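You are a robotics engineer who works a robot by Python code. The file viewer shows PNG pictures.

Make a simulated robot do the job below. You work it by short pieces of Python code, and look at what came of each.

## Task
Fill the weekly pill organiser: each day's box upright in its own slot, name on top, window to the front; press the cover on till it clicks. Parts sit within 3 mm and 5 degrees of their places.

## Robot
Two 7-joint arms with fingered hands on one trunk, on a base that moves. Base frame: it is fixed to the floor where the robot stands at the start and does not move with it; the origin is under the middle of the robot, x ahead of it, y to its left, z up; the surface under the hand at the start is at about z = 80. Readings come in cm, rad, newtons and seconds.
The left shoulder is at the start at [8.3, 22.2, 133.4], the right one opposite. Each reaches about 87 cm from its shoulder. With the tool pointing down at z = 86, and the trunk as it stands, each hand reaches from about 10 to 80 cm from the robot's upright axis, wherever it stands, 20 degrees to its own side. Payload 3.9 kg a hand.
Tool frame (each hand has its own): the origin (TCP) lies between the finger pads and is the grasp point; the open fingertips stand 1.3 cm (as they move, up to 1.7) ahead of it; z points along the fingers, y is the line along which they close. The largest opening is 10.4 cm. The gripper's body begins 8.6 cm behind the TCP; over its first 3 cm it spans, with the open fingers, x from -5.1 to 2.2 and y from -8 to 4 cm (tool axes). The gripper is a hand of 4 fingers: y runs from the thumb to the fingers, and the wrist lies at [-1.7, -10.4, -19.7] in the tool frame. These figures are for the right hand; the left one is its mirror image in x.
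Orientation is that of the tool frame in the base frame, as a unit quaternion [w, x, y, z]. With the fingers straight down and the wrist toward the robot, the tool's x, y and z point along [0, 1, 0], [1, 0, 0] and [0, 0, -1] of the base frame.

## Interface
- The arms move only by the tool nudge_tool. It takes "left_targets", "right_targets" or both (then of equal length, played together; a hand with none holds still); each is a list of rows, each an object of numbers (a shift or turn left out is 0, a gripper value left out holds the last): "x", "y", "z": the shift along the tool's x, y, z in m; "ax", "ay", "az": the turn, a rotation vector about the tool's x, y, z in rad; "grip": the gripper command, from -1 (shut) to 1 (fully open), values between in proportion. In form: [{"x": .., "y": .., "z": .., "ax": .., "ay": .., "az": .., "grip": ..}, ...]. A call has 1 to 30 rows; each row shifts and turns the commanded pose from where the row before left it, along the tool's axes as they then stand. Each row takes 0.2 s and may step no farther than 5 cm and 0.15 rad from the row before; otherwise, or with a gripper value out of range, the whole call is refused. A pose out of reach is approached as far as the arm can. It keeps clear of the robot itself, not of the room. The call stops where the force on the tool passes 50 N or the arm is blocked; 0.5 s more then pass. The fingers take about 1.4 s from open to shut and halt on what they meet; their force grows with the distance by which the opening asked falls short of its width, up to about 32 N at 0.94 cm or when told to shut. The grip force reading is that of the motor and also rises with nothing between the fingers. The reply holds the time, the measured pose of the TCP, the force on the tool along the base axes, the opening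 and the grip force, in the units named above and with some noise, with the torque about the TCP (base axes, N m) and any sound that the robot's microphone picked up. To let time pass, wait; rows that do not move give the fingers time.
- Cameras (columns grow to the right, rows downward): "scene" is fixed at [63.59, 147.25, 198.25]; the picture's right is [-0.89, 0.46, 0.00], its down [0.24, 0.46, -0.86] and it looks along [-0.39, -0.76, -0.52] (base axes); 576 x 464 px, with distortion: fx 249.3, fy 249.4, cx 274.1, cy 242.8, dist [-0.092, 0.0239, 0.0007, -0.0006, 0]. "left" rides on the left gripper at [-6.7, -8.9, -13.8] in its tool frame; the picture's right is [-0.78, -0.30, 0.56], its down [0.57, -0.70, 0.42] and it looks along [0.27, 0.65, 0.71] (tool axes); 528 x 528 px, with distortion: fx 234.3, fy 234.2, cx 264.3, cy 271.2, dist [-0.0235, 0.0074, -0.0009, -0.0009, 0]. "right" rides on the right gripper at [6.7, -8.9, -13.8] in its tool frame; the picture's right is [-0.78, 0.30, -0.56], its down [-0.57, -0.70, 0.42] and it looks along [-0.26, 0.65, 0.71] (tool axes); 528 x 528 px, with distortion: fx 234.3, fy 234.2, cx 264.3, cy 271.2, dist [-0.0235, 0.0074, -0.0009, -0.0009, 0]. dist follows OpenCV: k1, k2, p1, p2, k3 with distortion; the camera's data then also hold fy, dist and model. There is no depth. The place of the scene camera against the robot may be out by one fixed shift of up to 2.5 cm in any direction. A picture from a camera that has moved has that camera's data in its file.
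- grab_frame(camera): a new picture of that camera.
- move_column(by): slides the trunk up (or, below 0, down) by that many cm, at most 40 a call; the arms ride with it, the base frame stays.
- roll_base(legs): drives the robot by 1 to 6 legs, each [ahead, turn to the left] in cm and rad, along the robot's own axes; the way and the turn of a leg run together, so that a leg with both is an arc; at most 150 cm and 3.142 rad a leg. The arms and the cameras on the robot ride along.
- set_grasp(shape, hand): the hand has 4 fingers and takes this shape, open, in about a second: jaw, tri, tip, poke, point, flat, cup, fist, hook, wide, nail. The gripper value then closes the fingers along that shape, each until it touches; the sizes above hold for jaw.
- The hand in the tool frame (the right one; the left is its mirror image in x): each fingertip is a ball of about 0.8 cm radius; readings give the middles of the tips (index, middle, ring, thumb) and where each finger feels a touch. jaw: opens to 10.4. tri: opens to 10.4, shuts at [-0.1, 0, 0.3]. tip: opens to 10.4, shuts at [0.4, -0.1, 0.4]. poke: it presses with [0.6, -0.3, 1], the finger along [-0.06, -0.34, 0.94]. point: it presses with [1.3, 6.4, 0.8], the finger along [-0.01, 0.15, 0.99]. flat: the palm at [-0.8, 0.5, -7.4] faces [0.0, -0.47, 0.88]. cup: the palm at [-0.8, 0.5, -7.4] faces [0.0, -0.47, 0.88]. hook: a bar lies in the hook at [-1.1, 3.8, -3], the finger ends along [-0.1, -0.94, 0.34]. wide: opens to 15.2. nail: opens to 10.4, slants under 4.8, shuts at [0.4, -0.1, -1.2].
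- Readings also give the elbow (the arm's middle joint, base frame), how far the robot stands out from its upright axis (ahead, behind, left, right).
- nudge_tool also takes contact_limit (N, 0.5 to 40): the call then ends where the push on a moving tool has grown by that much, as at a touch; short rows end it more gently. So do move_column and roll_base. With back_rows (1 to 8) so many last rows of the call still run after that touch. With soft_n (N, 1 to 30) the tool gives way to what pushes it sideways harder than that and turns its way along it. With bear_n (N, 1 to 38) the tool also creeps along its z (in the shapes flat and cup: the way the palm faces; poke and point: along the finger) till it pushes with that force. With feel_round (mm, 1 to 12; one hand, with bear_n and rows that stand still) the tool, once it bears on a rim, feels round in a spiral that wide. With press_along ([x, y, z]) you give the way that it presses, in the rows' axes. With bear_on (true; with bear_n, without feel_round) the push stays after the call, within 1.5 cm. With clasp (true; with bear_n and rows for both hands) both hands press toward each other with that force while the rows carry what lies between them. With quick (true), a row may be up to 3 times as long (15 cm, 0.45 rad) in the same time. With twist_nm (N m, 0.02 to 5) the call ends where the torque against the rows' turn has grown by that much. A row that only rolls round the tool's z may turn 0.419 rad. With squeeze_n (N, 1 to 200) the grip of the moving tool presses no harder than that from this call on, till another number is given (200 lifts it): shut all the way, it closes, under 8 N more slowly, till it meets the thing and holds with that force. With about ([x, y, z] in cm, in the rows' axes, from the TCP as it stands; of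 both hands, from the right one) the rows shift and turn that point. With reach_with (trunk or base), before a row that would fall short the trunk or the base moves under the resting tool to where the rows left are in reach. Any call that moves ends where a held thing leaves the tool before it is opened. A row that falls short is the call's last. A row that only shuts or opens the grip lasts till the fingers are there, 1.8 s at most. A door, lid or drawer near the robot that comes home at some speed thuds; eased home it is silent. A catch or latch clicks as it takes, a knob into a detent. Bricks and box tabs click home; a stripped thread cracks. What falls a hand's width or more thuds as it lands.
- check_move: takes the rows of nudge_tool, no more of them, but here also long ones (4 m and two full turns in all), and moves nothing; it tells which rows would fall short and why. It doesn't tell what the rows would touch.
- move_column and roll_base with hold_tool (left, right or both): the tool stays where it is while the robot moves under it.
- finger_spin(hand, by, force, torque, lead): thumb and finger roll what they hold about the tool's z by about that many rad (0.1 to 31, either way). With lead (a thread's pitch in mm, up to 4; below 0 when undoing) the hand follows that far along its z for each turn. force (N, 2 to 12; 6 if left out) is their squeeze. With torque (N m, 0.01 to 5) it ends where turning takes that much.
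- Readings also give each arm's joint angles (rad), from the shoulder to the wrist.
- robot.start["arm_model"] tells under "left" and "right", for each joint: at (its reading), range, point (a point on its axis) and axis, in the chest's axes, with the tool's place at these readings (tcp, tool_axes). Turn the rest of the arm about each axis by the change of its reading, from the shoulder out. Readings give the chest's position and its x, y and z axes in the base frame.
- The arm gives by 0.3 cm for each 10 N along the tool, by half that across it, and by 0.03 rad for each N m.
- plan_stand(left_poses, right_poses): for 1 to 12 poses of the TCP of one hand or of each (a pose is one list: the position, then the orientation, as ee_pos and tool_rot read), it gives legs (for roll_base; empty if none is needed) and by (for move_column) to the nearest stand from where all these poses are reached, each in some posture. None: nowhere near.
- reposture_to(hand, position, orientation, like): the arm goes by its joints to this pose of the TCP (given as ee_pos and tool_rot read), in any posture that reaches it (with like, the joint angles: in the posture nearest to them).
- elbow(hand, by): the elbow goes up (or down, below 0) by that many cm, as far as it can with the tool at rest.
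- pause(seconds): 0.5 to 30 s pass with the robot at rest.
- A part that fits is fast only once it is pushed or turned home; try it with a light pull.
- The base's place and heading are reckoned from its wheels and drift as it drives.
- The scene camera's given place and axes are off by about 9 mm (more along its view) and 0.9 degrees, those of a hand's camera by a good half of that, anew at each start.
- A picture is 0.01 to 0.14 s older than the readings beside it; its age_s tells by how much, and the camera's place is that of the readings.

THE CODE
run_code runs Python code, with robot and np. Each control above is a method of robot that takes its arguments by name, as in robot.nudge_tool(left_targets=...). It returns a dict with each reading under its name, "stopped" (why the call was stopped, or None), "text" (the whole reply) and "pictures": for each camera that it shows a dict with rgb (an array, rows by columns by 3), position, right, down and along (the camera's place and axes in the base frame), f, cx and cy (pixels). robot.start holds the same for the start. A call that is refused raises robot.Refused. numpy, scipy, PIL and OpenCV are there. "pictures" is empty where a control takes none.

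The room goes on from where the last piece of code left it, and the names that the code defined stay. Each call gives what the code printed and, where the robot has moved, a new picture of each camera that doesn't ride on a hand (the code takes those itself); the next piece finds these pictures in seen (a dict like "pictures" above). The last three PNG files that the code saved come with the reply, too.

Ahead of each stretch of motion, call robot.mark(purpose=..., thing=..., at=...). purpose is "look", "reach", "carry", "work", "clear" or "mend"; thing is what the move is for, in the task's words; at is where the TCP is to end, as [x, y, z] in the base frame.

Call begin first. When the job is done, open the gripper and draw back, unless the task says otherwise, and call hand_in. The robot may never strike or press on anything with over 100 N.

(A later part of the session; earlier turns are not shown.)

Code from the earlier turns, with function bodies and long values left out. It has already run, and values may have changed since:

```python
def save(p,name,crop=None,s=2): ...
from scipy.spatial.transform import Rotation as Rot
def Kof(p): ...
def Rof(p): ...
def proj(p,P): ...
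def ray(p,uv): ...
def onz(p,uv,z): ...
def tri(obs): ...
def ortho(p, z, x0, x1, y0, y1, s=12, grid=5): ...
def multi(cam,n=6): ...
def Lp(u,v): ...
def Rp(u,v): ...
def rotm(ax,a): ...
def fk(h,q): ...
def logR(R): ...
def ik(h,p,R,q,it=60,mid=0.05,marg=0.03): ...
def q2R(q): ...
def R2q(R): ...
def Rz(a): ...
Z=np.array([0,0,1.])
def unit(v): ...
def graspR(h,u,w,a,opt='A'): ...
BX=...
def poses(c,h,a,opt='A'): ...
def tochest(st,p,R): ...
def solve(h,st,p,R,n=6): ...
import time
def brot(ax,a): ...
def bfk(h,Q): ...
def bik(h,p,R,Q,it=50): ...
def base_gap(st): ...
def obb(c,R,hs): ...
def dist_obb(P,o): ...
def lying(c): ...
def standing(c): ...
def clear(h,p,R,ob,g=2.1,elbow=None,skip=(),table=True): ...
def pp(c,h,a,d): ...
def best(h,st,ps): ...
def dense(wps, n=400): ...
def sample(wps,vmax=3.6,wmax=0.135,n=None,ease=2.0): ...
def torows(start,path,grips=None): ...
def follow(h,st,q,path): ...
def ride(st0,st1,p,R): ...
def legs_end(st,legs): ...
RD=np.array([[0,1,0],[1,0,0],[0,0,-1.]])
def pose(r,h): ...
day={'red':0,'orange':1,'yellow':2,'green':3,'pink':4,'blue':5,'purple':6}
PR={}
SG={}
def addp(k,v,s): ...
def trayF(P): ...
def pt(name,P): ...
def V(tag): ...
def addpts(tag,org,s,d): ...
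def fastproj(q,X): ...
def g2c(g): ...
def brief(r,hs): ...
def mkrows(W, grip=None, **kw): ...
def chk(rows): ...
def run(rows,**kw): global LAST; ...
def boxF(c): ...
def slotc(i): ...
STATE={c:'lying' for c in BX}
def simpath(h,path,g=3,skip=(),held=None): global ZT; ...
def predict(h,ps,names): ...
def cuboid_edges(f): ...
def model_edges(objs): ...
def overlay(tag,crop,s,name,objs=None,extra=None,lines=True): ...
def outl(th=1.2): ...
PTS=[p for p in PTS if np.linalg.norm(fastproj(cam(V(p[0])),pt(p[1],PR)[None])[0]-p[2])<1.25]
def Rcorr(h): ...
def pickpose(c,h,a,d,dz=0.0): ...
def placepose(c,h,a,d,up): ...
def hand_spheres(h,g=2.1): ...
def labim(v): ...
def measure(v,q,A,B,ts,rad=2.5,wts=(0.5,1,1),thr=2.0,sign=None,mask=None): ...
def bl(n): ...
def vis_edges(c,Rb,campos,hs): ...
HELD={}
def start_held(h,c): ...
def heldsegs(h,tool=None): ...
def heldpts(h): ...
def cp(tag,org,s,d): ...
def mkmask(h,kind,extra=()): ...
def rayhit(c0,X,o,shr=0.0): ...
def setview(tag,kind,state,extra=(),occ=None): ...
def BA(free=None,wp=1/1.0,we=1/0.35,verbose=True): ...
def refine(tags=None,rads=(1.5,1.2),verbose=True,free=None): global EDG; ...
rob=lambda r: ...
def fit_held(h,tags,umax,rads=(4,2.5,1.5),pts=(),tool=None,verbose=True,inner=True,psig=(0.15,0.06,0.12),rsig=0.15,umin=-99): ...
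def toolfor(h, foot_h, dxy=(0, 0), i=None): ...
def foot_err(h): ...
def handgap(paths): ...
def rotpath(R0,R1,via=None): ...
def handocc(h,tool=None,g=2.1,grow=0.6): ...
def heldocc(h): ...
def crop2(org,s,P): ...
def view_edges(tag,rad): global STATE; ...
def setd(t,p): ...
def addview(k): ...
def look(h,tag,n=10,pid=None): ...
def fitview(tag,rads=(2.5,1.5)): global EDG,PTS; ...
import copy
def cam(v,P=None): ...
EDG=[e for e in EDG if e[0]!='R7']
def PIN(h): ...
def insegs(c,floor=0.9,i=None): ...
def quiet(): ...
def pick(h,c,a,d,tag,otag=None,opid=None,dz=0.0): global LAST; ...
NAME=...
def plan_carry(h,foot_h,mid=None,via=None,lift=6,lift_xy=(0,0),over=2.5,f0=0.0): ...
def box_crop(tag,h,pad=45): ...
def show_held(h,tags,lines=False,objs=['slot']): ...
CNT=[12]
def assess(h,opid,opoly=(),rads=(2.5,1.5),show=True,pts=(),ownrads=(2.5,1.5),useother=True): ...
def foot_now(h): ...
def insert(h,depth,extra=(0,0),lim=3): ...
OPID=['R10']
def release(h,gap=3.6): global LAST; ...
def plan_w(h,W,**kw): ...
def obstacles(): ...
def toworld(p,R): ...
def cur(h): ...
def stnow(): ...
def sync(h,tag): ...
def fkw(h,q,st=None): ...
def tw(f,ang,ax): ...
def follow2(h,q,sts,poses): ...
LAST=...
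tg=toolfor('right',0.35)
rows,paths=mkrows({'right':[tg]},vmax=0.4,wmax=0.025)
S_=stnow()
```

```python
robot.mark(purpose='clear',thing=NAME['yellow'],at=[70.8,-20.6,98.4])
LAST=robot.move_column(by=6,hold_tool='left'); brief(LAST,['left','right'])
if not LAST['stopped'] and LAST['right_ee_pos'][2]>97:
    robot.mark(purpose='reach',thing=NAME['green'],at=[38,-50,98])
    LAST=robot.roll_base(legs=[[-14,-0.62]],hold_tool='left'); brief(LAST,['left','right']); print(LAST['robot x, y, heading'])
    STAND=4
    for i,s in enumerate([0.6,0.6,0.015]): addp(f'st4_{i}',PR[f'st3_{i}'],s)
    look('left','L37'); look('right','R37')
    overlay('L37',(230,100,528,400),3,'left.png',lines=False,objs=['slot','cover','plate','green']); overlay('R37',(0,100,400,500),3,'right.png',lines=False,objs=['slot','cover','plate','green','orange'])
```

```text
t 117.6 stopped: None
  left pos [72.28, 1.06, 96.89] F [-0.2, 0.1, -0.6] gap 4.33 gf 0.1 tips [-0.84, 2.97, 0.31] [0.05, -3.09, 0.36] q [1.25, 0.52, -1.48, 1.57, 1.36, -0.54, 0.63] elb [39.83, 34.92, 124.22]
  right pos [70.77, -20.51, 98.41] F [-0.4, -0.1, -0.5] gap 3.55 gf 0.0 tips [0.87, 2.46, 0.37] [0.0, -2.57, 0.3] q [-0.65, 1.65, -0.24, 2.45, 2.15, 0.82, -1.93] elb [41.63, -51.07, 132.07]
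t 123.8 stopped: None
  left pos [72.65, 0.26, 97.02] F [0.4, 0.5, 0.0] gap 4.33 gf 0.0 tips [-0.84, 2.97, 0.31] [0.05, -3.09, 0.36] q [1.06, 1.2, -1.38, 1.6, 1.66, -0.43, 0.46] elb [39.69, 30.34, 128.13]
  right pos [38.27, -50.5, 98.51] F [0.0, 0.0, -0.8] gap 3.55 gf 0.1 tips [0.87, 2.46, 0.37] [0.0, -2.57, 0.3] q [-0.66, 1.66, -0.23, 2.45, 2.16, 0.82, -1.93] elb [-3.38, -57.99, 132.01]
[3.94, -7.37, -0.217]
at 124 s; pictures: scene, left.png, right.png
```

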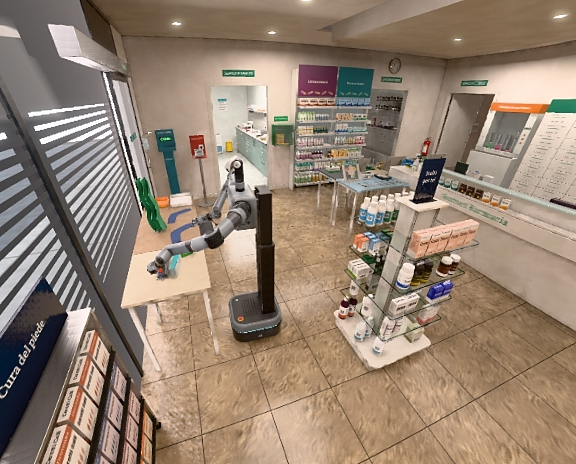

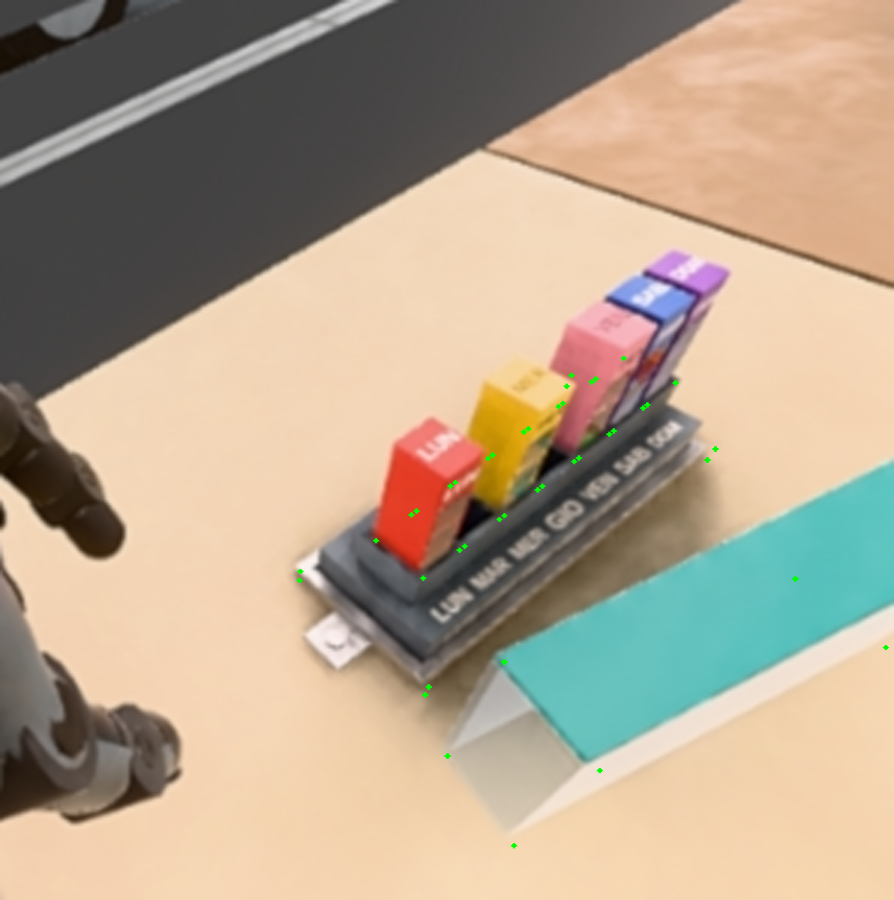

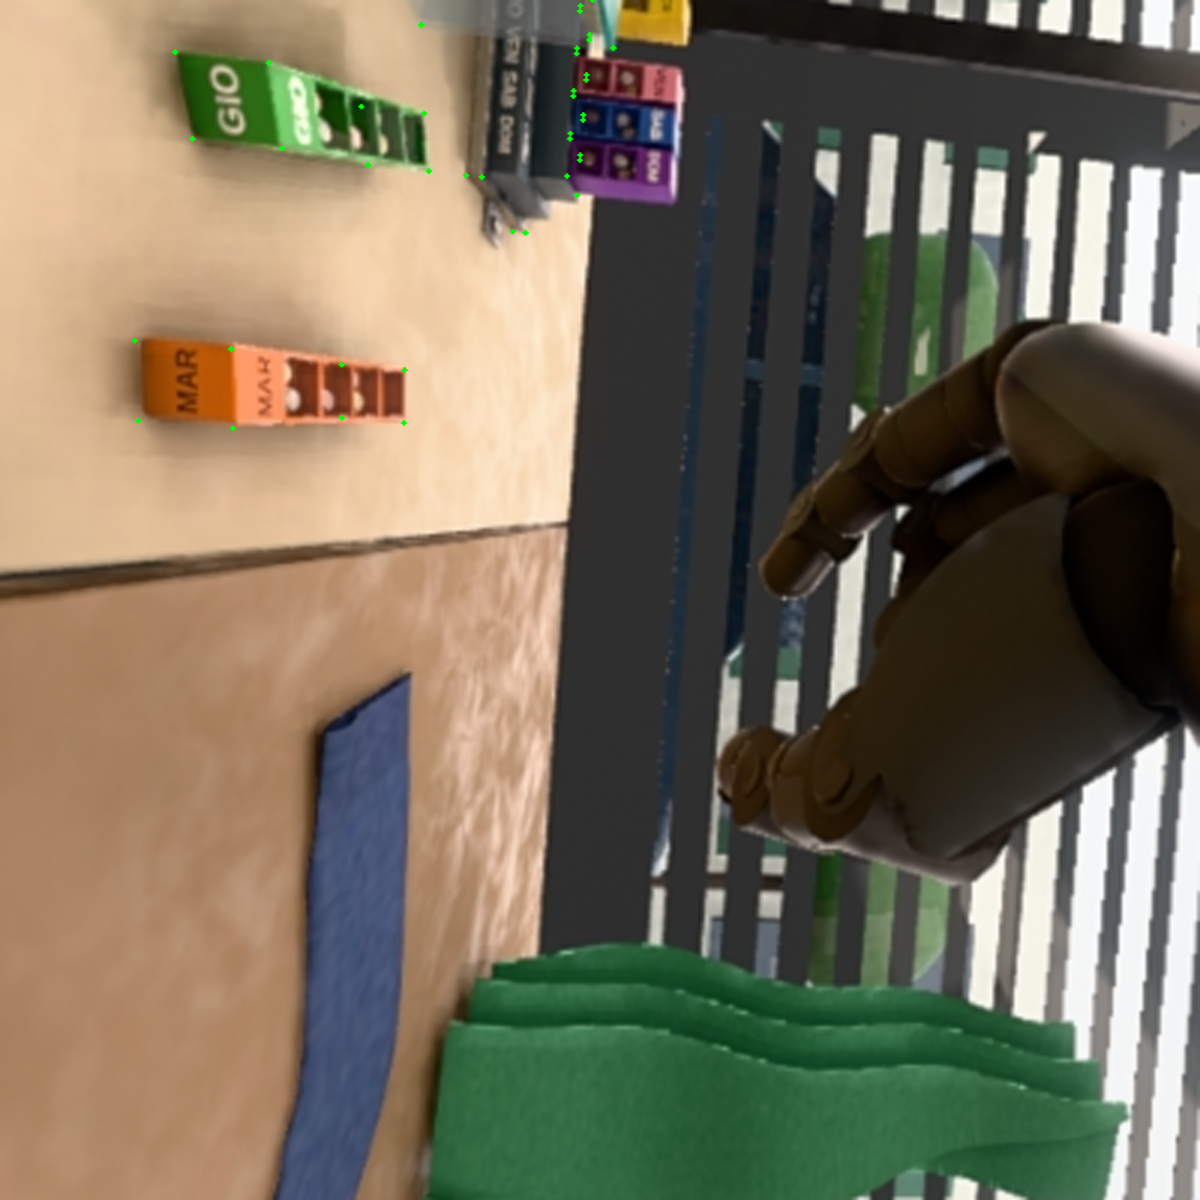

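```python
addp('floor',0.92,0.2)
for c in BX:
    addp('i'+c+'x',0,0.06); addp('i'+c+'y',0,0.05); addp('i'+c+'p',0,0.015); addp('i'+c+'q',0,0.012)
_pt=pt
def inF(c,P):
    o,Rt=trayF(P); Q=Rt@rotm((0,1,0),P['i'+c+'p'])@rotm((1,0,0),P['i'+c+'q']); Rw=Q@np.array([[0,0,-1.],[0,1,0],[1,0,0]])
    m=o+Rt@np.array([P['i'+c+'x'],(3-day[c])*P['pitch']+P['i'+c+'y'],P['floor']+2]); return m+Rw[:,0]*(P['L']/2-2),Rw
def pt(name,P):
    k=name[0]
    if k[0]=='I':
        m,Rw=inF(k[1:],P); return m+Rw@np.array([name[1]*P['L']/2,name[2]*P['W']/2,(name[3]-.5)*P['H']])
    return _pt(name,P)
_ve2=view_edges
def view_edges(tag,rad):
    global STATE
    out=_ve2(tag,rad); v=V(tag); q=cam(v); keep=STATE; STATE=v['state']; ob=obstacles(); STATE=keep; ob.pop('wall')
    if v['state'].get('cover')=='gone': ob.pop('cover')
    for i,o in enumerate(v['occ']): ob['occ%d'%i]=o
    def add(a,b,own,w,sil,inside,wts=(0.35,1,1),sign=None,thr=3,bgfree=False):
        A,B=pt(a,PR),pt(b,PR)
        if min((A-q['position'])@q['along'],(B-q['position'])@q['along'])<4: return
        ln=np.linalg.norm(np.diff(fastproj(q,np.array([A,B])),axis=0))
        if ln<7 or ln>900: return
        ts=np.linspace(2.5/ln,1-2.5/ln,max(2,int(ln/3))); X=A+np.outer(ts,B-A); cc=X-q['position']; ok=(cc@q['along'])/np.linalg.norm(cc,axis=1)>0.5
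        for k,o in ob.items():
            if k not in own: ok&=~rayhit(q['position'],X,o,-0.25)
            if bgfree and k in BX and k not in own: ok&=~rayhit(q['position'],X+cc*0.2,o,-0.3)
        if not ok.any(): return
        tt,uv,nn=measure(v,q,A,B,ts[ok],rad,mask=v['mask'],wts=wts,sign=sign,thr=thr)
        if len(tt)<2: return
        X=A+np.outer(tt,B-A); sg=np.sign(((fastproj(q,X+(inside-X)*0.05)-fastproj(q,X))*nn).sum(1)); nn=-nn*sg[:,None]
        out.append((tag,a,b,tt,uv,nn,w*min(1,np.sqrt(4/len(tt))),sil))
    for c in BX:
        if v['state'][c]!='in': continue
        m,Rw=inF(c,PR)
        for a,b,nv in vis_edges(m,Rw,q['position'],np.array([PR['L'],PR['W'],PR['H']])/2):
            if nv==1: add(('I'+c,)+a,('I'+c,)+b,(c,),0.8,1,m,bgfree=True)
    o=ob['plinth']
    for a,b,nv in vis_edges(o[0],o[1],q['position'],o[2]):
        if nv==1 and not(a[2]!=b[2]):
            mid=(pt(('plinth',)+a,PR)+pt(('plinth',)+b,PR))/2; d=mid-o[0]; d[2]=0
            add(('plinth',)+a,('plinth',)+b,('plinth',),0.6,0,o[0],wts=(1,0,0),sign=(1,unit(d)),thr=8)
    return out
addpts('L37',(230,100),3,{('cover',1,1,1):(495,655),('cover',-1,1,1):(585,762),('cover',1,1,0):(444,750),('cover',-1,1,0):(508,834),('plate',1,1,1):(296,568),('plate',-1,-1,1):(706,444),('plate',-1,1,0):(420,684),('Ired',1,-1,0):(433,418),('Ired',1,1,0):(398,441),('Ired',1,-1,1):(483,449),('Ipurple',1,-1,1):(731,271),('Ipurple',1,-1,0):(673,250)})
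addpts('R37',(0,100),3,{('green',1,-1,0):(178,53),('green',1,1,0):(200,137),('green',-1,1,1):(430,168),('green',-1,-1,1):(424,112),('orange',1,-1,0):(142,338),('orange',1,1,0):(144,416),('orange',1,1,1):(238,423),('orange',-1,1,1):(405,420),('orange',-1,-1,1):(405,368)})
setview('L37','mid',STATE); setview('R37','mid',STATE)
V('R37')['occ']=[]
t0=time.time()
BA(free=[f'st4_{i}' for i in range(3)],verbose=False); refine(rads=(1.8,1.3),verbose=False); quiet(); print(time.time()-t0)
print([round(PR[f'st4_{i}'],4) for i in range(3)],{k:round(PR[k],3) for k in ['floor','ph','pf','pb','pl','bh','wall','cx','cy','ca','greenx','greeny','greena','orangex','orangey','orangea']},{k:np.round([PR[f'v{k}_{i}'] for i in range(3)],2).tolist() for k in ['L37','R37']})
print({c:[round(PR['i'+c+k],3) for k in 'xypq'] for c in BX if STATE[c]=='in'})
INS=lambda:['I'+c for c in BX if STATE[c]=='in']
overlay('L37',(310,160,500,350),6,'left.png',objs=['cover','plinth','block']+INS())
```

```text
{'leftt0': -0.006, 'leftr0': 0.008, 'leftt1': 0.401, 'leftr1': -0.005, 'leftt2': -0.034, 'leftr2': -0.003, 'rightt0': -0.007, 'rightr0': -0.004, 'rightt1': 0.049, 'rightr1': -0.005, 'rightt2': 0.803, 'rightr2': -0.006, 'zt': 80.13, 'tx': 70.603, 'ty': -23.23, 'ta': -0.143, 'th': 4.766, 'pitch': 2.598, 'sw': 2.268, 'sd': 2.656, 'L': 9.891, 'W': 2.161, 'H': 2.498, 'cL': 19.015, 'cW': 3.975, 'cH': 8.97}
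489.28722763061523
[-0.4394, -0.04, -0.0019] {'floor': 0.94, 'ph': 2.44, 'pf': 3.372, 'pb': 3.35, 'pl': 10.034, 'bh': 0.679, 'wall': 0.02, 'cx': 60.749, 'cy': -18.548, 'ca': -0.35, 'greenx': 49.577, 'greeny': -36.051, 'greena': -2.906, 'orangex': 47.685, 'orangey': -45.357, 'orangea': 3.128} {'L37': [-0.01, 0.03, -0.02], 'R37': [0.0, -0.03, 0.01]}
{'red': [-0.081, 0.035, 0.007, 0.004], 'yellow': [-0.019, -0.0, 0.001, -0.002], 'blue': [-0.007, -0.03, 0.003, 0.001], 'purple': [-0.026, 0.012, 0.007, 0.009], 'pink': [0.004, 0.006, -0.0, -0.0]}
at 124 s; pictures: left.png
```

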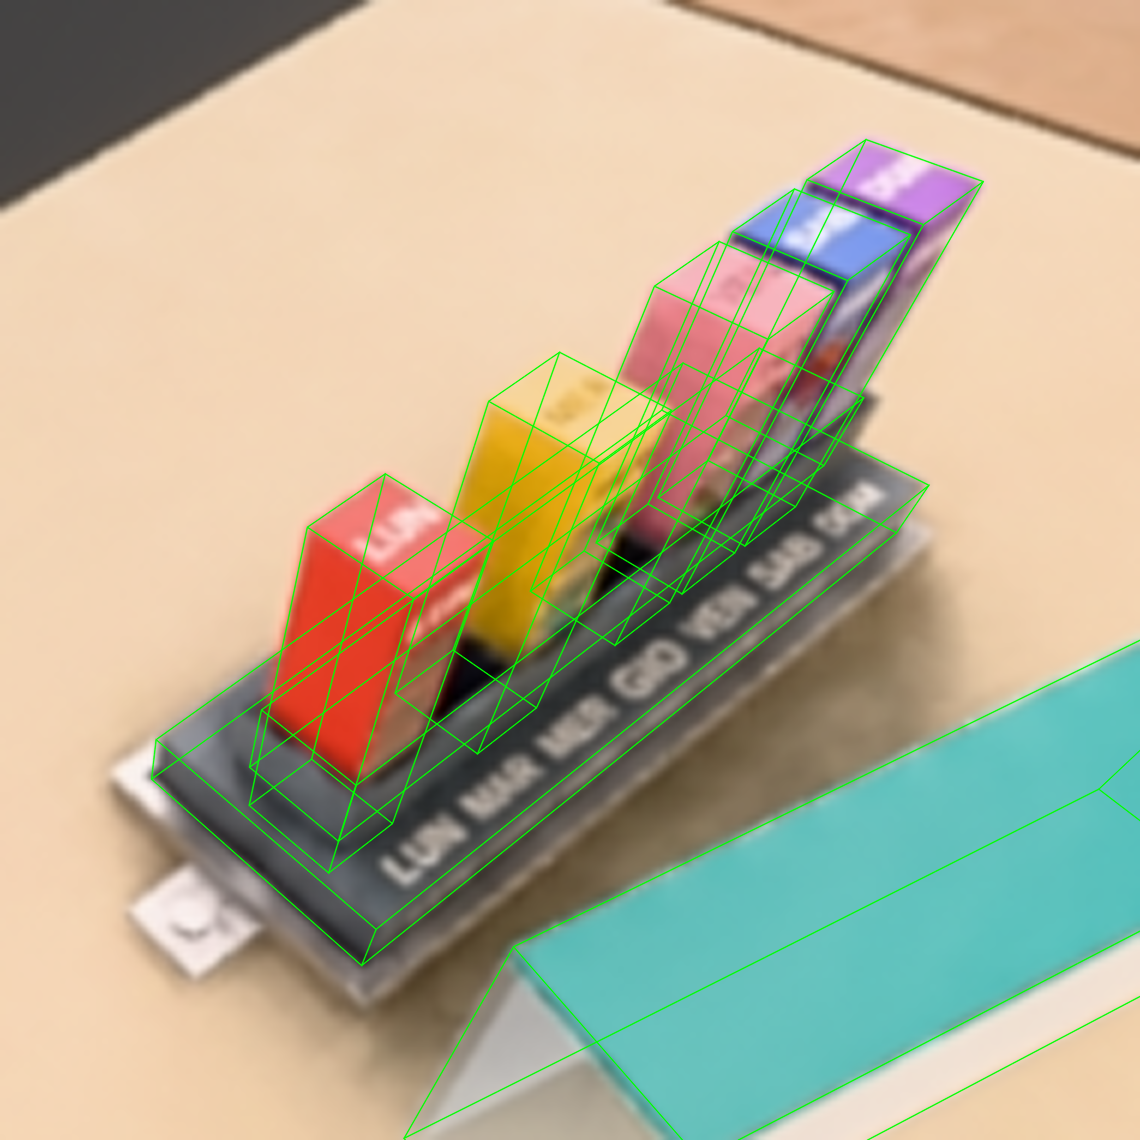

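```python
PR['wall']=0.3; SG['wall']=(0.3,0.01)
for e in EDG:
    if e[1][0]=='block':
        q=cam(V(e[0])); A,B=pt(e[1],PR),pt(e[2],PR); r=((fastproj(q,A+np.outer(e[3],B-A))-e[4])*e[5]).sum(1); print(e[0],len(r),np.median(r).round(2),end=' | ')
print()
st=stnow(); q0=np.array(LAST['right_joint angles']); ob=obstacles(); ZT=PR['zt']
pk=pickpose('green','right',32,1.05); pre=(pk[0]+Z*4.5,pk[1])
for seed in ([-0.3,0.1,-0.5,2.0,2.44,1.3,-1.14],[-0.3,0.1,-0.5,2.0,-0.7,-1.3,2.0]):
    qb=ik('right',*tochest(st,*pre),np.array(seed))[0]; print(qb.round(2))
    for f in np.linspace(0,1,7):
        ps=fkw('right',q0+(qb-q0)*f); print('  ',round(f,2),ps[0].round(1),ps[1][:,2].round(2),ps[1][:,1].round(2),clear('right',*ps,ob,4)[0])
```

```text
R6 22 1.94 | L12 19 2.0 | L13 20 2.2 | L18 17 2.51 | L19 19 2.26 | R26 11 1.65 | R27 13 1.61 | R34 4 1.89 | 
[-0.32  0.1  -0.2   2.1   2.65  1.27 -1.42]
   0.0 [ 37.7 -50.5  98.5] [ 0.67 -0.58 -0.47] [0.73 0.62 0.28] (9.0, 'table', 0)
   0.17 [ 38.4 -53.3  97.9] [ 0.57 -0.62 -0.54] [0.81 0.28 0.52] (9.0, 'table', 0)
   0.33 [ 38.7 -54.5  95.9] [ 0.48 -0.6  -0.64] [ 0.75 -0.1   0.65] (9.0, 'table', 0)
   0.5 [ 39.1 -53.7  93. ] [ 0.44 -0.5  -0.75] [ 0.6  -0.47  0.65] (9.0, 'table', 0)
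   0.67 [ 40.1 -50.6  89.7] [ 0.43 -0.34 -0.84] [ 0.39 -0.77  0.51] (6.0, 'orange', 4)
   0.83 [ 42.2 -45.   87. ] [ 0.46 -0.13 -0.88] [ 0.18 -0.95  0.24] (3.2, 'orange', 4)
   1.0 [ 45.3 -37.3  85.9] [ 0.52  0.09 -0.85] [ 0.01 -0.99 -0.1 ] (2.8, 'green', 4)
[-0.3   0.09 -0.48  1.88 -0.72 -1.26  2.06]
   0.0 [ 37.7 -50.5  98.5] [ 0.67 -0.58 -0.47] [0.73 0.62 0.28] (9.0, 'table', 0)
   0.17 [ 40.7 -44.4  97.2] [ 0.77 -0.17 -0.62] [0.6  0.53 0.6 ] (9.0, 'table', 0)
   0.33 [ 40.9 -39.7  93.6] [ 0.63  0.14 -0.77] [0.68 0.37 0.63] (9.0, 'table', 0)
   0.5 [ 40.7 -37.2  88.5] [ 0.38  0.3  -0.88] [0.89 0.13 0.43] (6.3, 'green', 0)
   0.67 [ 41.6 -36.3  84.3] [ 0.22  0.36 -0.9 ] [ 0.95 -0.28  0.12] (1.2, 'green', 0)
   0.83 [ 43.6 -36.5  82.9] [ 0.29  0.34 -0.9 ] [ 0.64 -0.76 -0.08] (-0.8, 'green', 0)
   1.0 [ 45.3 -37.3  85.9] [ 0.52  0.09 -0.85] [ 0.01 -0.99 -0.1 ] (2.8, 'green', 4)
at 124 s; pictures: none, as the robot has not moved
```

```python
EDG=[e for e in EDG if e[1][0]!='block']
_ve3=view_edges
def view_edges(tag,rad): return [e for e in _ve3(tag,rad) if e[1][0]!='block']
def jway(h,qa,qb,fs,zmin):
    out=[]
    for f,z in zip(fs,zmin):
        p,R=fkw(h,qa+(qb-qa)*f); p=p.copy(); p[2]=max(p[2],z); out.append((p,R))
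    return out
W=jway('right',q0,qb,(0.17,0.33,0.5,0.67,0.83),(0,0,91,89,87.3))+[pre]
rows,paths=mkrows({'right':W},grip={'right':{4:g2c(4.4)}},wmax=0.14); simpath('right',paths['right'],4.4); ok=chk(rows)
print([clear('right',*ps,ob,4.4)[0] for ps in paths['right']])
chk({'right_targets':(rows['right_targets']+torows(pre,sample([pre,pk],vmax=2.5)))})
```

```text
right sim worst margin (np.float64(0.03), 2, 18) err 14.0 q [-1.1  2.5  0.2  2.3  2.8  0.7  0.9] elbow [ 17. -53. 143.] clear ((2.9, 'green', 4), 25)
CHECK 26 rows: right hand would fall short: row 17, 18, 19, 20, 21, 22, 23, 24, 25 (row 17: joint 3, 5 at its end (1 is at the shoulder); short by 0.7 cm and 0.14 rad; another posture of the arm reaches the last pose; with reach_with the robot looks for a place from which the rows are in reach)
right fingertips at the last pose, as now bent (base frame): [[46.8, -39.7, 85.8], [42.4, -37.2, 89.3], [40.4, -36.9, 89.0], [45.9, -34.7, 85.9]]
[(9.0, 'table', 0), (9.0, 'table', 0), (9.0, 'table', 0), (9.0, 'table', 0), (9.0, 'table', 0), (9.0, 'table', 0), (9.0, 'table', 0), (9.0, 'table', 0), (9.0, 'table', 0), (9.0, 'table', 0), (8.7, 'green', 4), (8.2, 'green', 0), (7.4, 'green', 0), (6.7, 'green', 0), (6.0, 'green', 0), (5.4, 'green', 0), (4.9, 'green', 0), (4.3, 'green', 0), (3.8, 'green', 0), (3.5, 'green', 0), (3.3, 'green', 0), (3.1, 'green', 0), (3.0, 'green', 0), (3.0, 'green', 0), (3.0, 'green', 4), (2.9, 'green', 4)]
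CHECK 30 rows: right hand would fall short: row 17, 18, 19, 20, 21, 22, 23, 24, 25 (row 17: joint 3, 5 at its end (1 is at the shoulder); short by 0.7 cm and 0.14 rad; another posture of the arm reaches the last pose; with reach_with the robot looks for a place from which the rows are in reach)
right fingertips at the last pose, as now bent (base frame): [[46.8, -39.7, 81.3], [42.4, -37.2, 84.8], [40.4, -36.9, 84.5], [45.9, -34.7, 81.4]]
at 124 s; pictures: scene
```

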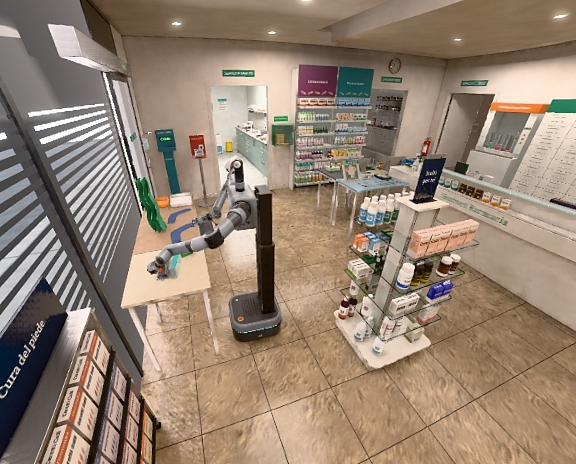

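```python
def toodo(p,R):
    s=[PR[f'st{STAND}_{i}'] for i in range(3)]; Q=Rz(s[2]); c0=np.array([70,-23,0.]); return Q.T@(p-c0-[s[0],s[1],0])+c0,Q.T@R
hi=(pk[0]+Z*8.5,pk[1]); qb=ik('right',*tochest(st,*hi),np.array([-0.3,0.1,-0.5,2.0,-0.7,-1.3,2.0]))[0]; print(qb.round(2))
for f in np.linspace(0,1,11):
    q=q0+(qb-q0)*f; ps=fkw('right',q); P=fk('right',q)[2]; e=Rz(st[2])@P[3]+[st[0],st[1],st[3]]; print(round(f,2),ps[0].round(1),'elbow',e.round(0),P[3].round(0),clear('right',*ps,ob,4,e)[:2])
```

```text
[-0.29  0.08 -0.49  1.99 -0.7  -1.35  1.98]
0.0 [ 37.7 -50.5  98.5] elbow [ -4. -58. 132.] [  4. -51.   2.] [(9.0, 'table', 0), (15.4, 'orange', 0)]
0.1 [ 40.  -46.1  98.1] elbow [ -6. -57. 128.] [  2. -51.  -2.] [(9.0, 'table', 0), (13.8, 'orange', 4)]
0.2 [ 40.9 -42.   97.1] elbow [ -7. -56. 124.] [ -0. -50.  -6.] [(9.0, 'table', 0), (12.1, 'orange', 4)]
0.3 [ 40.9 -38.8  95.2] elbow [ -8. -54. 120.] [ -1. -48. -10.] [(9.0, 'table', 0), (11.1, 'orange', 4)]
0.4 [ 40.8 -36.6  92.7] elbow [ -9. -52. 116.] [ -2. -46. -14.] [(9.0, 'table', 0), (9.2, 'green', 4)]
0.5 [ 40.9 -35.3  90.1] elbow [ -9. -49. 112.] [ -3. -43. -18.] [(7.6, 'green', 4), (9.0, 'table', 0)]
0.6 [ 41.5 -34.7  87.8] elbow [ -8. -45. 109.] [ -3. -40. -21.] [(5.5, 'green', 0), (7.5, 'table', 5)]
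0.7 [ 42.6 -34.8  86.4] elbow [ -7. -42. 106.] [ -2. -36. -24.] [(3.3, 'green', 0), (6.7, 'table', 5)]
0.8 [ 43.8 -35.3  86. ] elbow [ -5. -38. 104.] [ -1. -32. -26.] [(2.5, 'green', 0), (6.1, 'orange', 12)]
0.9 [ 44.9 -36.2  87.1] elbow [ -3. -34. 102.] [ -0. -28. -28.] [(3.5, 'green', 0), (6.5, 'orange', 0)]
1.0 [ 45.3 -37.3  89.9] elbow [ -0. -30. 102.] [  1. -23. -28.] [(6.6, 'green', 0), (7.5, 'orange', 0)]
at 124 s; pictures: none, as the robot has not moved
```

```python
po,Ro=toodo(*hi)
robot.mark(purpose='reach',thing=NAME['green'],at=po.round(1).tolist())
LAST=robot.reposture_to(hand='right',position=po.tolist(),orientation=R2q(Ro),like=qb.tolist()); brief(LAST,['right'])
look('right','R38'); setview('R38','mid',STATE)
def refine_local(tags,objs,rads=(3,1.5),extra=()):
    global EDG,PTS
    fr=[f"v{V(t).get('pid',t)}_{i}" for t in tags for i in range(6)]+[c+k for c in objs for k in 'xya']+list(extra); E0,P0=EDG,PTS
    rel=lambda n,t:n[0] in objs or t in tags or (extra and V(t)['stand']==STAND)
    for rad in rads:
        new=[e for t in tags for e in view_edges(t,rad)]; EDG=[e for e in E0 if e[0] not in tags and rel(e[1],e[0])]+new; PTS=[p for p in P0 if rel(p[1],p[0])]; BA(free=list(dict.fromkeys(fr)),verbose=False)
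    EDG=[e for e in E0 if e[0] not in tags]+new; PTS=P0
    print({t:np.round([PR[f"v{V(t).get('pid',t)}_{i}"] for i in range(6)],3).tolist() for t in tags},{c:[round(PR[c+k],3) for k in 'xya'] for c in objs},{k:round(PR[k],4) for k in extra})
refine_local(['R38'],['green','orange'],extra=[f'st4_{i}' for i in range(3)]); sync('right','R38')
overlay('R38',(0,150,378,528),3,'right.png',objs=['green','orange','cover','plinth']+INS())
```

```text
t 128.4 stopped: None
  right pos [45.74, -37.21, 89.92] F [0.1, 0.6, 0.2] gap 3.55 gf 0.1 tips [0.87, 2.46, 0.37] [0.0, -2.57, 0.3] q [-0.28, 0.1, -0.49, 2.0, -0.69, -1.36, 2.0] elb [0.12, -30.36, 101.52]
{'R38': [0.068, 0.005, 0.006, 0.001, -0.0, -0.001]} {'green': [49.569, -36.052, -2.906], 'orange': [47.693, -45.355, 3.128]} {'st4_0': -0.4372, 'st4_1': -0.0379, 'st4_2': -0.002}
at 128 s; pictures: scene, right.png
```

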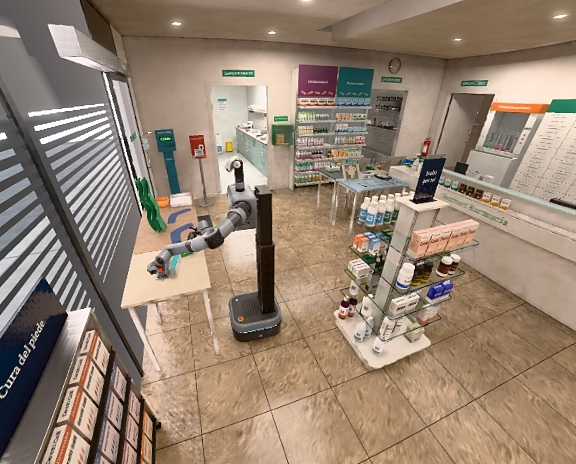

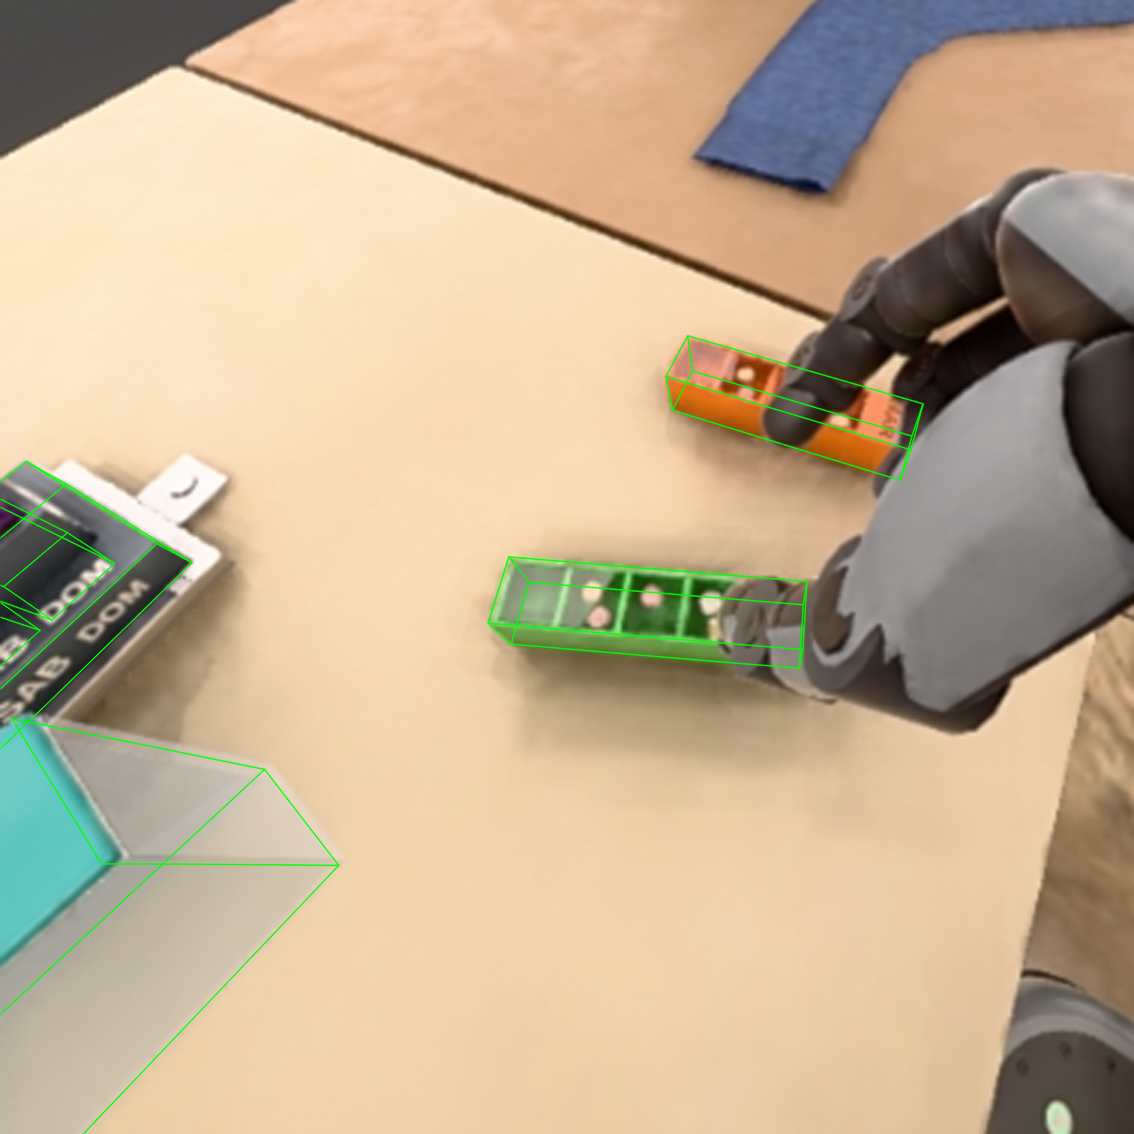

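```python
def PIN(h): return np.array([0.41 if h=='right' else -0.43,-0.18,0.34])
pk=pickpose('green','right',32,1.0); rows,paths=mkrows({'right':[(pk[0]+Z*2.5,pk[1]),pk]},vmax=2.0,wmax=0.08)
if chk(rows) and pick('right','green',32,1.0,'R39'):
    H0=copy.deepcopy(HELD['right']); fit_held('right',['R39'],2.5,rads=(6,4,2.5,1.5)); overlay('R39',(100,220,340,400),5,'right.png',objs=[],extra=heldsegs('right'))
    Hf=copy.deepcopy(HELD['right']); Hd=HELD['right']; Hd['R']=H0['R']@Rot.from_rotvec(logR(H0['R'].T@Hf['R'])*0.4).as_matrix(); Hd['pin']=(H0['pin']+Hf['pin'])/2; Hd['c']=Hd['pinT']-Hd['R']@Hd['pin']
    o,Rt=trayF(PR); p0,R0=cur('right'); tg=toolfor('right',7.0); rp=rotpath(R0,tg[1],RD)
    W=[(p0+np.array([0.5,0,7]),rp(0.02)),(np.array([57,-35,100.]),rp(0.5)),(tg[0]+Z*1.0-Rt[:,0]*1.5,rp(0.96)),tg]
    rows,paths,ok=plan_w('right',W)
```

```text
CHECK 7 rows: every row is in reach
right sim worst margin (np.float64(0.49), 2, 0) err 0.0 q [-0.3  0.1 -0.5  1.7 -0.7 -1.2  2.2] elbow [ -1. -30. 102.] clear ((2.1, 'table', 12), 6)
t 132.5 stopped: None
  right pos [45.5, -37.36, 81.4] F [0.5, 0.2, 0.1] gap 3.55 gf 0.0 tips [0.87, 2.46, 0.37] [0.0, -2.57, 0.3] q [-0.24, 0.23, -0.56, 1.76, -0.66, -1.23, 2.26] elb [-0.0, -34.45, 101.78]
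  > right joints allow a turn about the tool's z of: [0.873, -3.84]
t 134.2 stopped: None
  right pos [45.51, -37.37, 81.42] F [0.0, 0.6, 0.2] gap 1.99 gf 12.0 tips [0.8, 1.48, 0.45] [-0.19, -1.7, 0.21] q [-0.24, 0.23, -0.56, 1.76, -0.66, -1.23, 2.26] elb [-0.0, -34.45, 101.78]
  > left_mean force: [-0.04, -0.06, 0.1]
  > right_mean force: [0.0, -0.12, 0.26]
  > right_touch: [[0.53, 0.96, 0.33], -, -, [-0.01, -1.1, 0.16]]
  > right joints allow a turn about the tool's z of: [0.873, -3.84]
R39 edges 54 view corr [ 0.014  0.01   0.02  -0.     0.     0.001]
fit [('R39', 41, -0.02), ('R39', 12, -0.02), ('R39', 46, -0.87), ('R39', 8, 0.02), ('R39', 43, -0.1)] 
 dx [0.26 0.07 0.11] drot deg [ 1.7 -1.   4.8] pin [ 3.9  -0.05 -0.18] pin0 [ 4.17  0.   -0.08]
right sim worst margin (np.float64(0.51), 4, 4) err 0.0 q [ 0.7  0.7 -1.1  1.5 -0.5 -0.1  0.6] elbow [ 23. -49. 115.] clear ((2.7, 'table', 12), 0) held (1.1, 'pink', 23)
hand gap 17.4 at 23
dist [5.7, 5.7, 6.6, 6.2, 5.5, 5.2, 5.1, 4.9, 4.8, 4.7, 4.6, 4.5, 4.4, 4.4, 4.5, 4.5, 4.4, 4.4, 3.6, 2.8, 2.1, 2.0, 1.3, 1.1]
CHECK 24 rows: every row is in reach
at 134 s; pictures: scene, right.png
```

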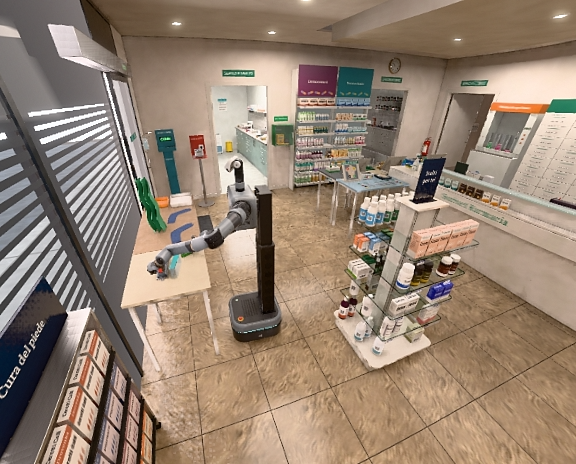

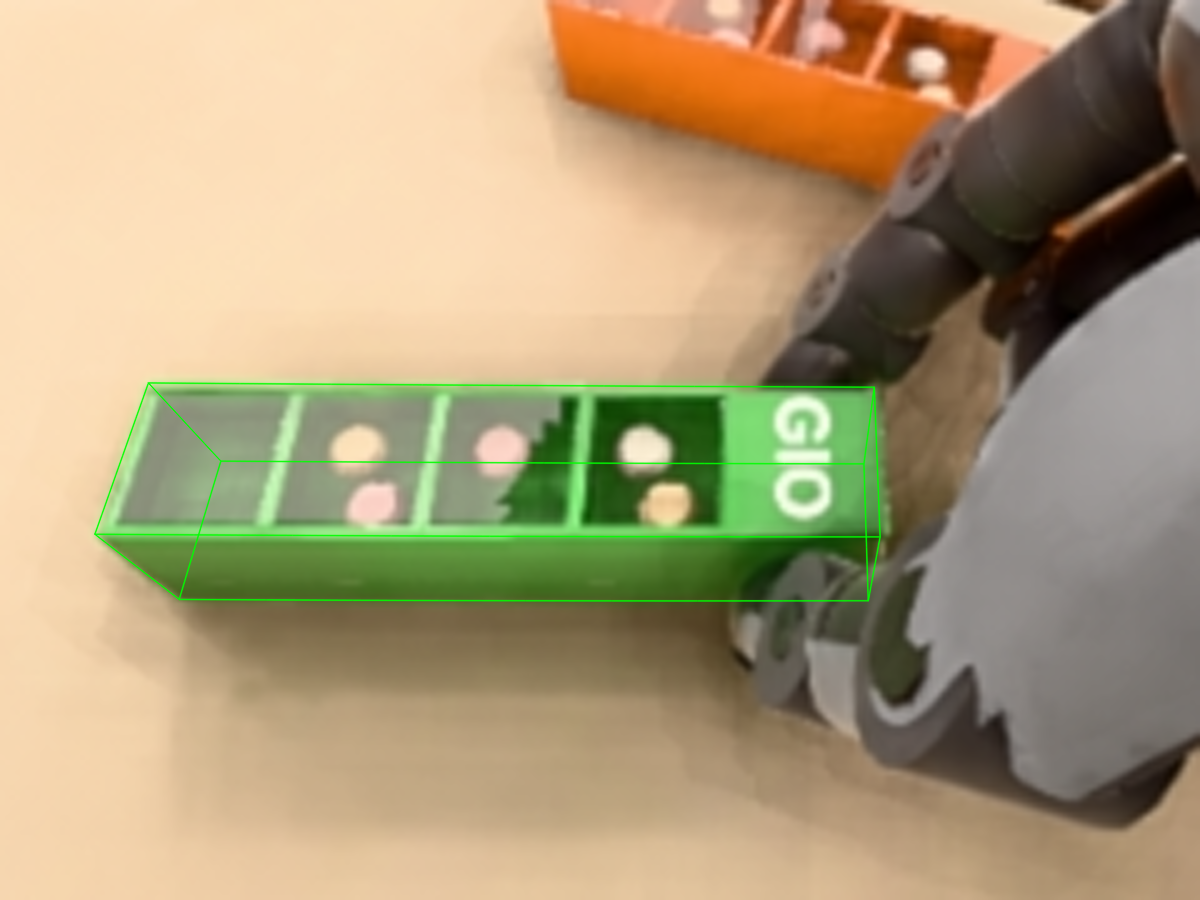

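```python
robot.mark(purpose='carry',thing=NAME['green']+' to its slot',at=tg[0].round(1).tolist())
run(rows); CNT[0]=39; OPID[0]='L37'; assess('right','L37',rads=(5,3,2,1.5))
```

```text
t 139.5 stopped: None
  right pos [70.91, -22.93, 101.42] F [-0.2, 0.0, -0.3] gap 1.92 gf 11.5 tips [0.8, 1.48, 0.45] [-0.04, -1.65, 0.22] q [0.78, 0.75, -1.11, 1.42, -0.87, -0.02, 0.96] elb [23.59, -49.78, 115.88]
  > right_touch: [[0.65, 1.01, 0.47], -, -, [0.06, -1.07, 0.28]]
  > right joints allow a turn about the tool's z of: [0.698, -3.491]
R40 edges 482 view corr [ 0.107  0.045 -0.046  0.002 -0.002 -0.002]
foot-slot (tray axes) [-0.11  0.27  7.  ] tilt deg [ 0.2  0.2 -0.2]
fit [('R40', 40, -0.72), ('R40', 12, 0.01), ('R40', 41, 1.06), ('R40', 8, -0.05), ('R40', 9, -1.0), ('R40', 47, -0.15), ('L40', 5, 0.04), ('L40', 31, 0.03), ('L40', 8, -0.38), ('L40', 7, -0.16), ('L40', 32, 0.25), ('L40', 32, -1.23), ('L40', 5, 0.52), ('L40', 2, -0.17)] 
 dx [ 0.05  0.16 -0.11] drot deg [-0.5 -0.3  2. ] pin [ 3.92 -0.13  0.01] pin0 [ 4.17  0.   -0.08]
foot-slot (tray axes) [0.04 0.12 7.05] tilt deg [-1.7 -0.1 -0.7]
R40 crop (74, 248, 319, 384) 4
L40 crop (361, 67, 527, 264) 5
at 139 s; pictures: scene, right.png, left.png
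```

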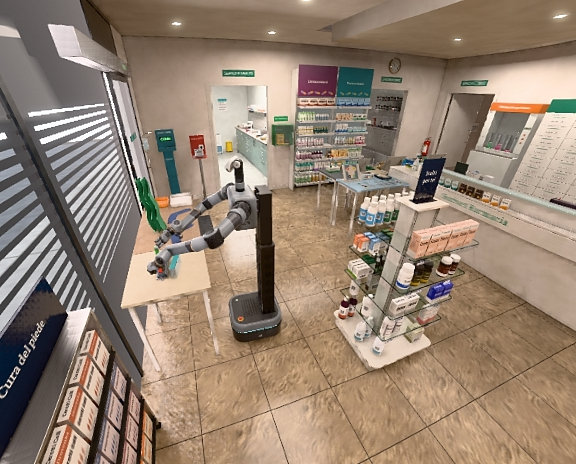

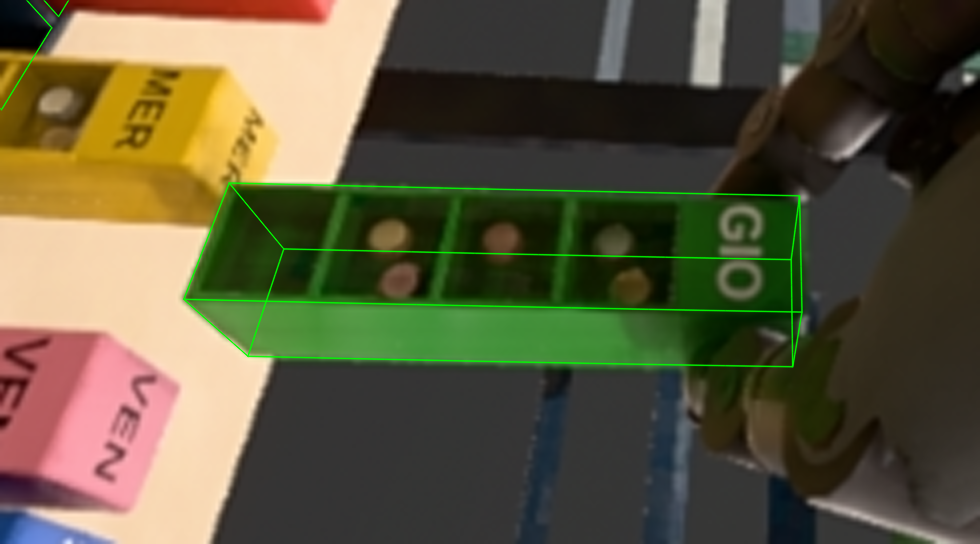

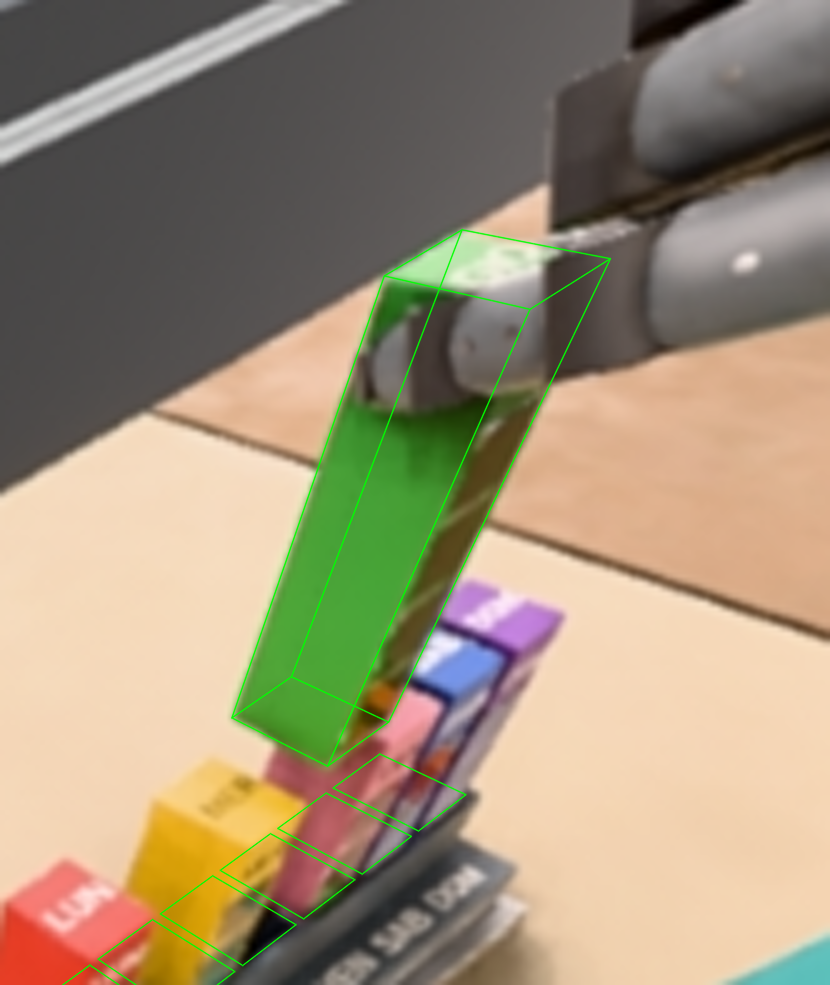

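```python
import inspect
h='right'
foot_err(h)
t1=toolfor(h,6.7); t2=toolfor(h,0.35)
p,R=cur(h)
hs=[6.85,6.6,6.2,5.6,4.9,4.2,3.5,2.8,2.1,1.5,1.0,0.6,0.35]
path=[]
for k,hh in enumerate(hs):
    t=toolfor(h,hh)
    if k==0: t=((t[0]+p-Z*0.2)/2, R@Rot.from_rotvec(logR(R.T@t[1])*0.6).as_matrix())
    path.append(t)
rows={h+'_targets':torows((p,R),path)}
print('clear',clear(h,*t2,obstacles(),2.0))
if chk(rows):
    robot.mark(purpose='carry',thing=NAME['green']+' into its slot',at=t2[0].round(1).tolist())
    run(rows,contact_limit=3); foot_err(h)
    assess(h,'L37')
```

```text
foot-slot (tray axes) [0.04 0.12 7.05] tilt deg [-1.7 -0.1 -0.7]
clear [(2.2, 'pink', 4), (2.5, 'yellow', 0), (2.9, 'blue', 4)]
CHECK 13 rows: every row is in reach
t 142.9 stopped: None
  right pos [71.02, -23.32, 94.58] F [-0.4, -0.1, -1.2] gap 1.92 gf 12.0 tips [0.8, 1.48, 0.45] [-0.04, -1.65, 0.22] q [0.51, 0.47, -0.78, 1.21, -0.91, 0.19, 0.6] elb [20.31, -43.62, 107.87]
  > right_touch: [[0.71, 0.96, 0.44], -, -, [0.04, -1.13, 0.3]]
  > right joints allow a turn about the tool's z of: [0.698, -4.712]
foot-slot (tray axes) [0.1  0.01 0.31] tilt deg [-0.3 -0.1  0.2]
R41 edges 340 view corr [ 0.09   0.082 -0.016 -0.002 -0.002 -0.   ]
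foot-slot (tray axes) [ 0.21 -0.    0.3 ] tilt deg [-0.4 -0.3  0.3]
fit [('R41', 9, -0.28), ('R41', 12, 0.13), ('R41', 53, 1.2), ('R41', 1, 0.12), ('R41', 9, -0.19), ('R41', 46, 0.03), ('L41', 5, -0.51), ('L41', 18, 0.32), ('L41', 6, 0.53), ('L41', 8, -0.26), ('L41', 6, -0.48), ('L41', 4, 1.5), ('L41', 4, 1.09)] 
 dx [ 0.03 -0.08  0.07] drot deg [-1.5  0.3 -0.4] pin [ 3.89 -0.05 -0.06] pin0 [ 4.17  0.   -0.08]
foot-slot (tray axes) [ 0.09 -0.01  0.33] tilt deg [ 0.1  0.1 -1.2]
R41 crop (74, 247, 319, 385) 4
L41 crop (348, 133, 495, 302) 6
at 143 s; pictures: scene, right.png, left.png
```

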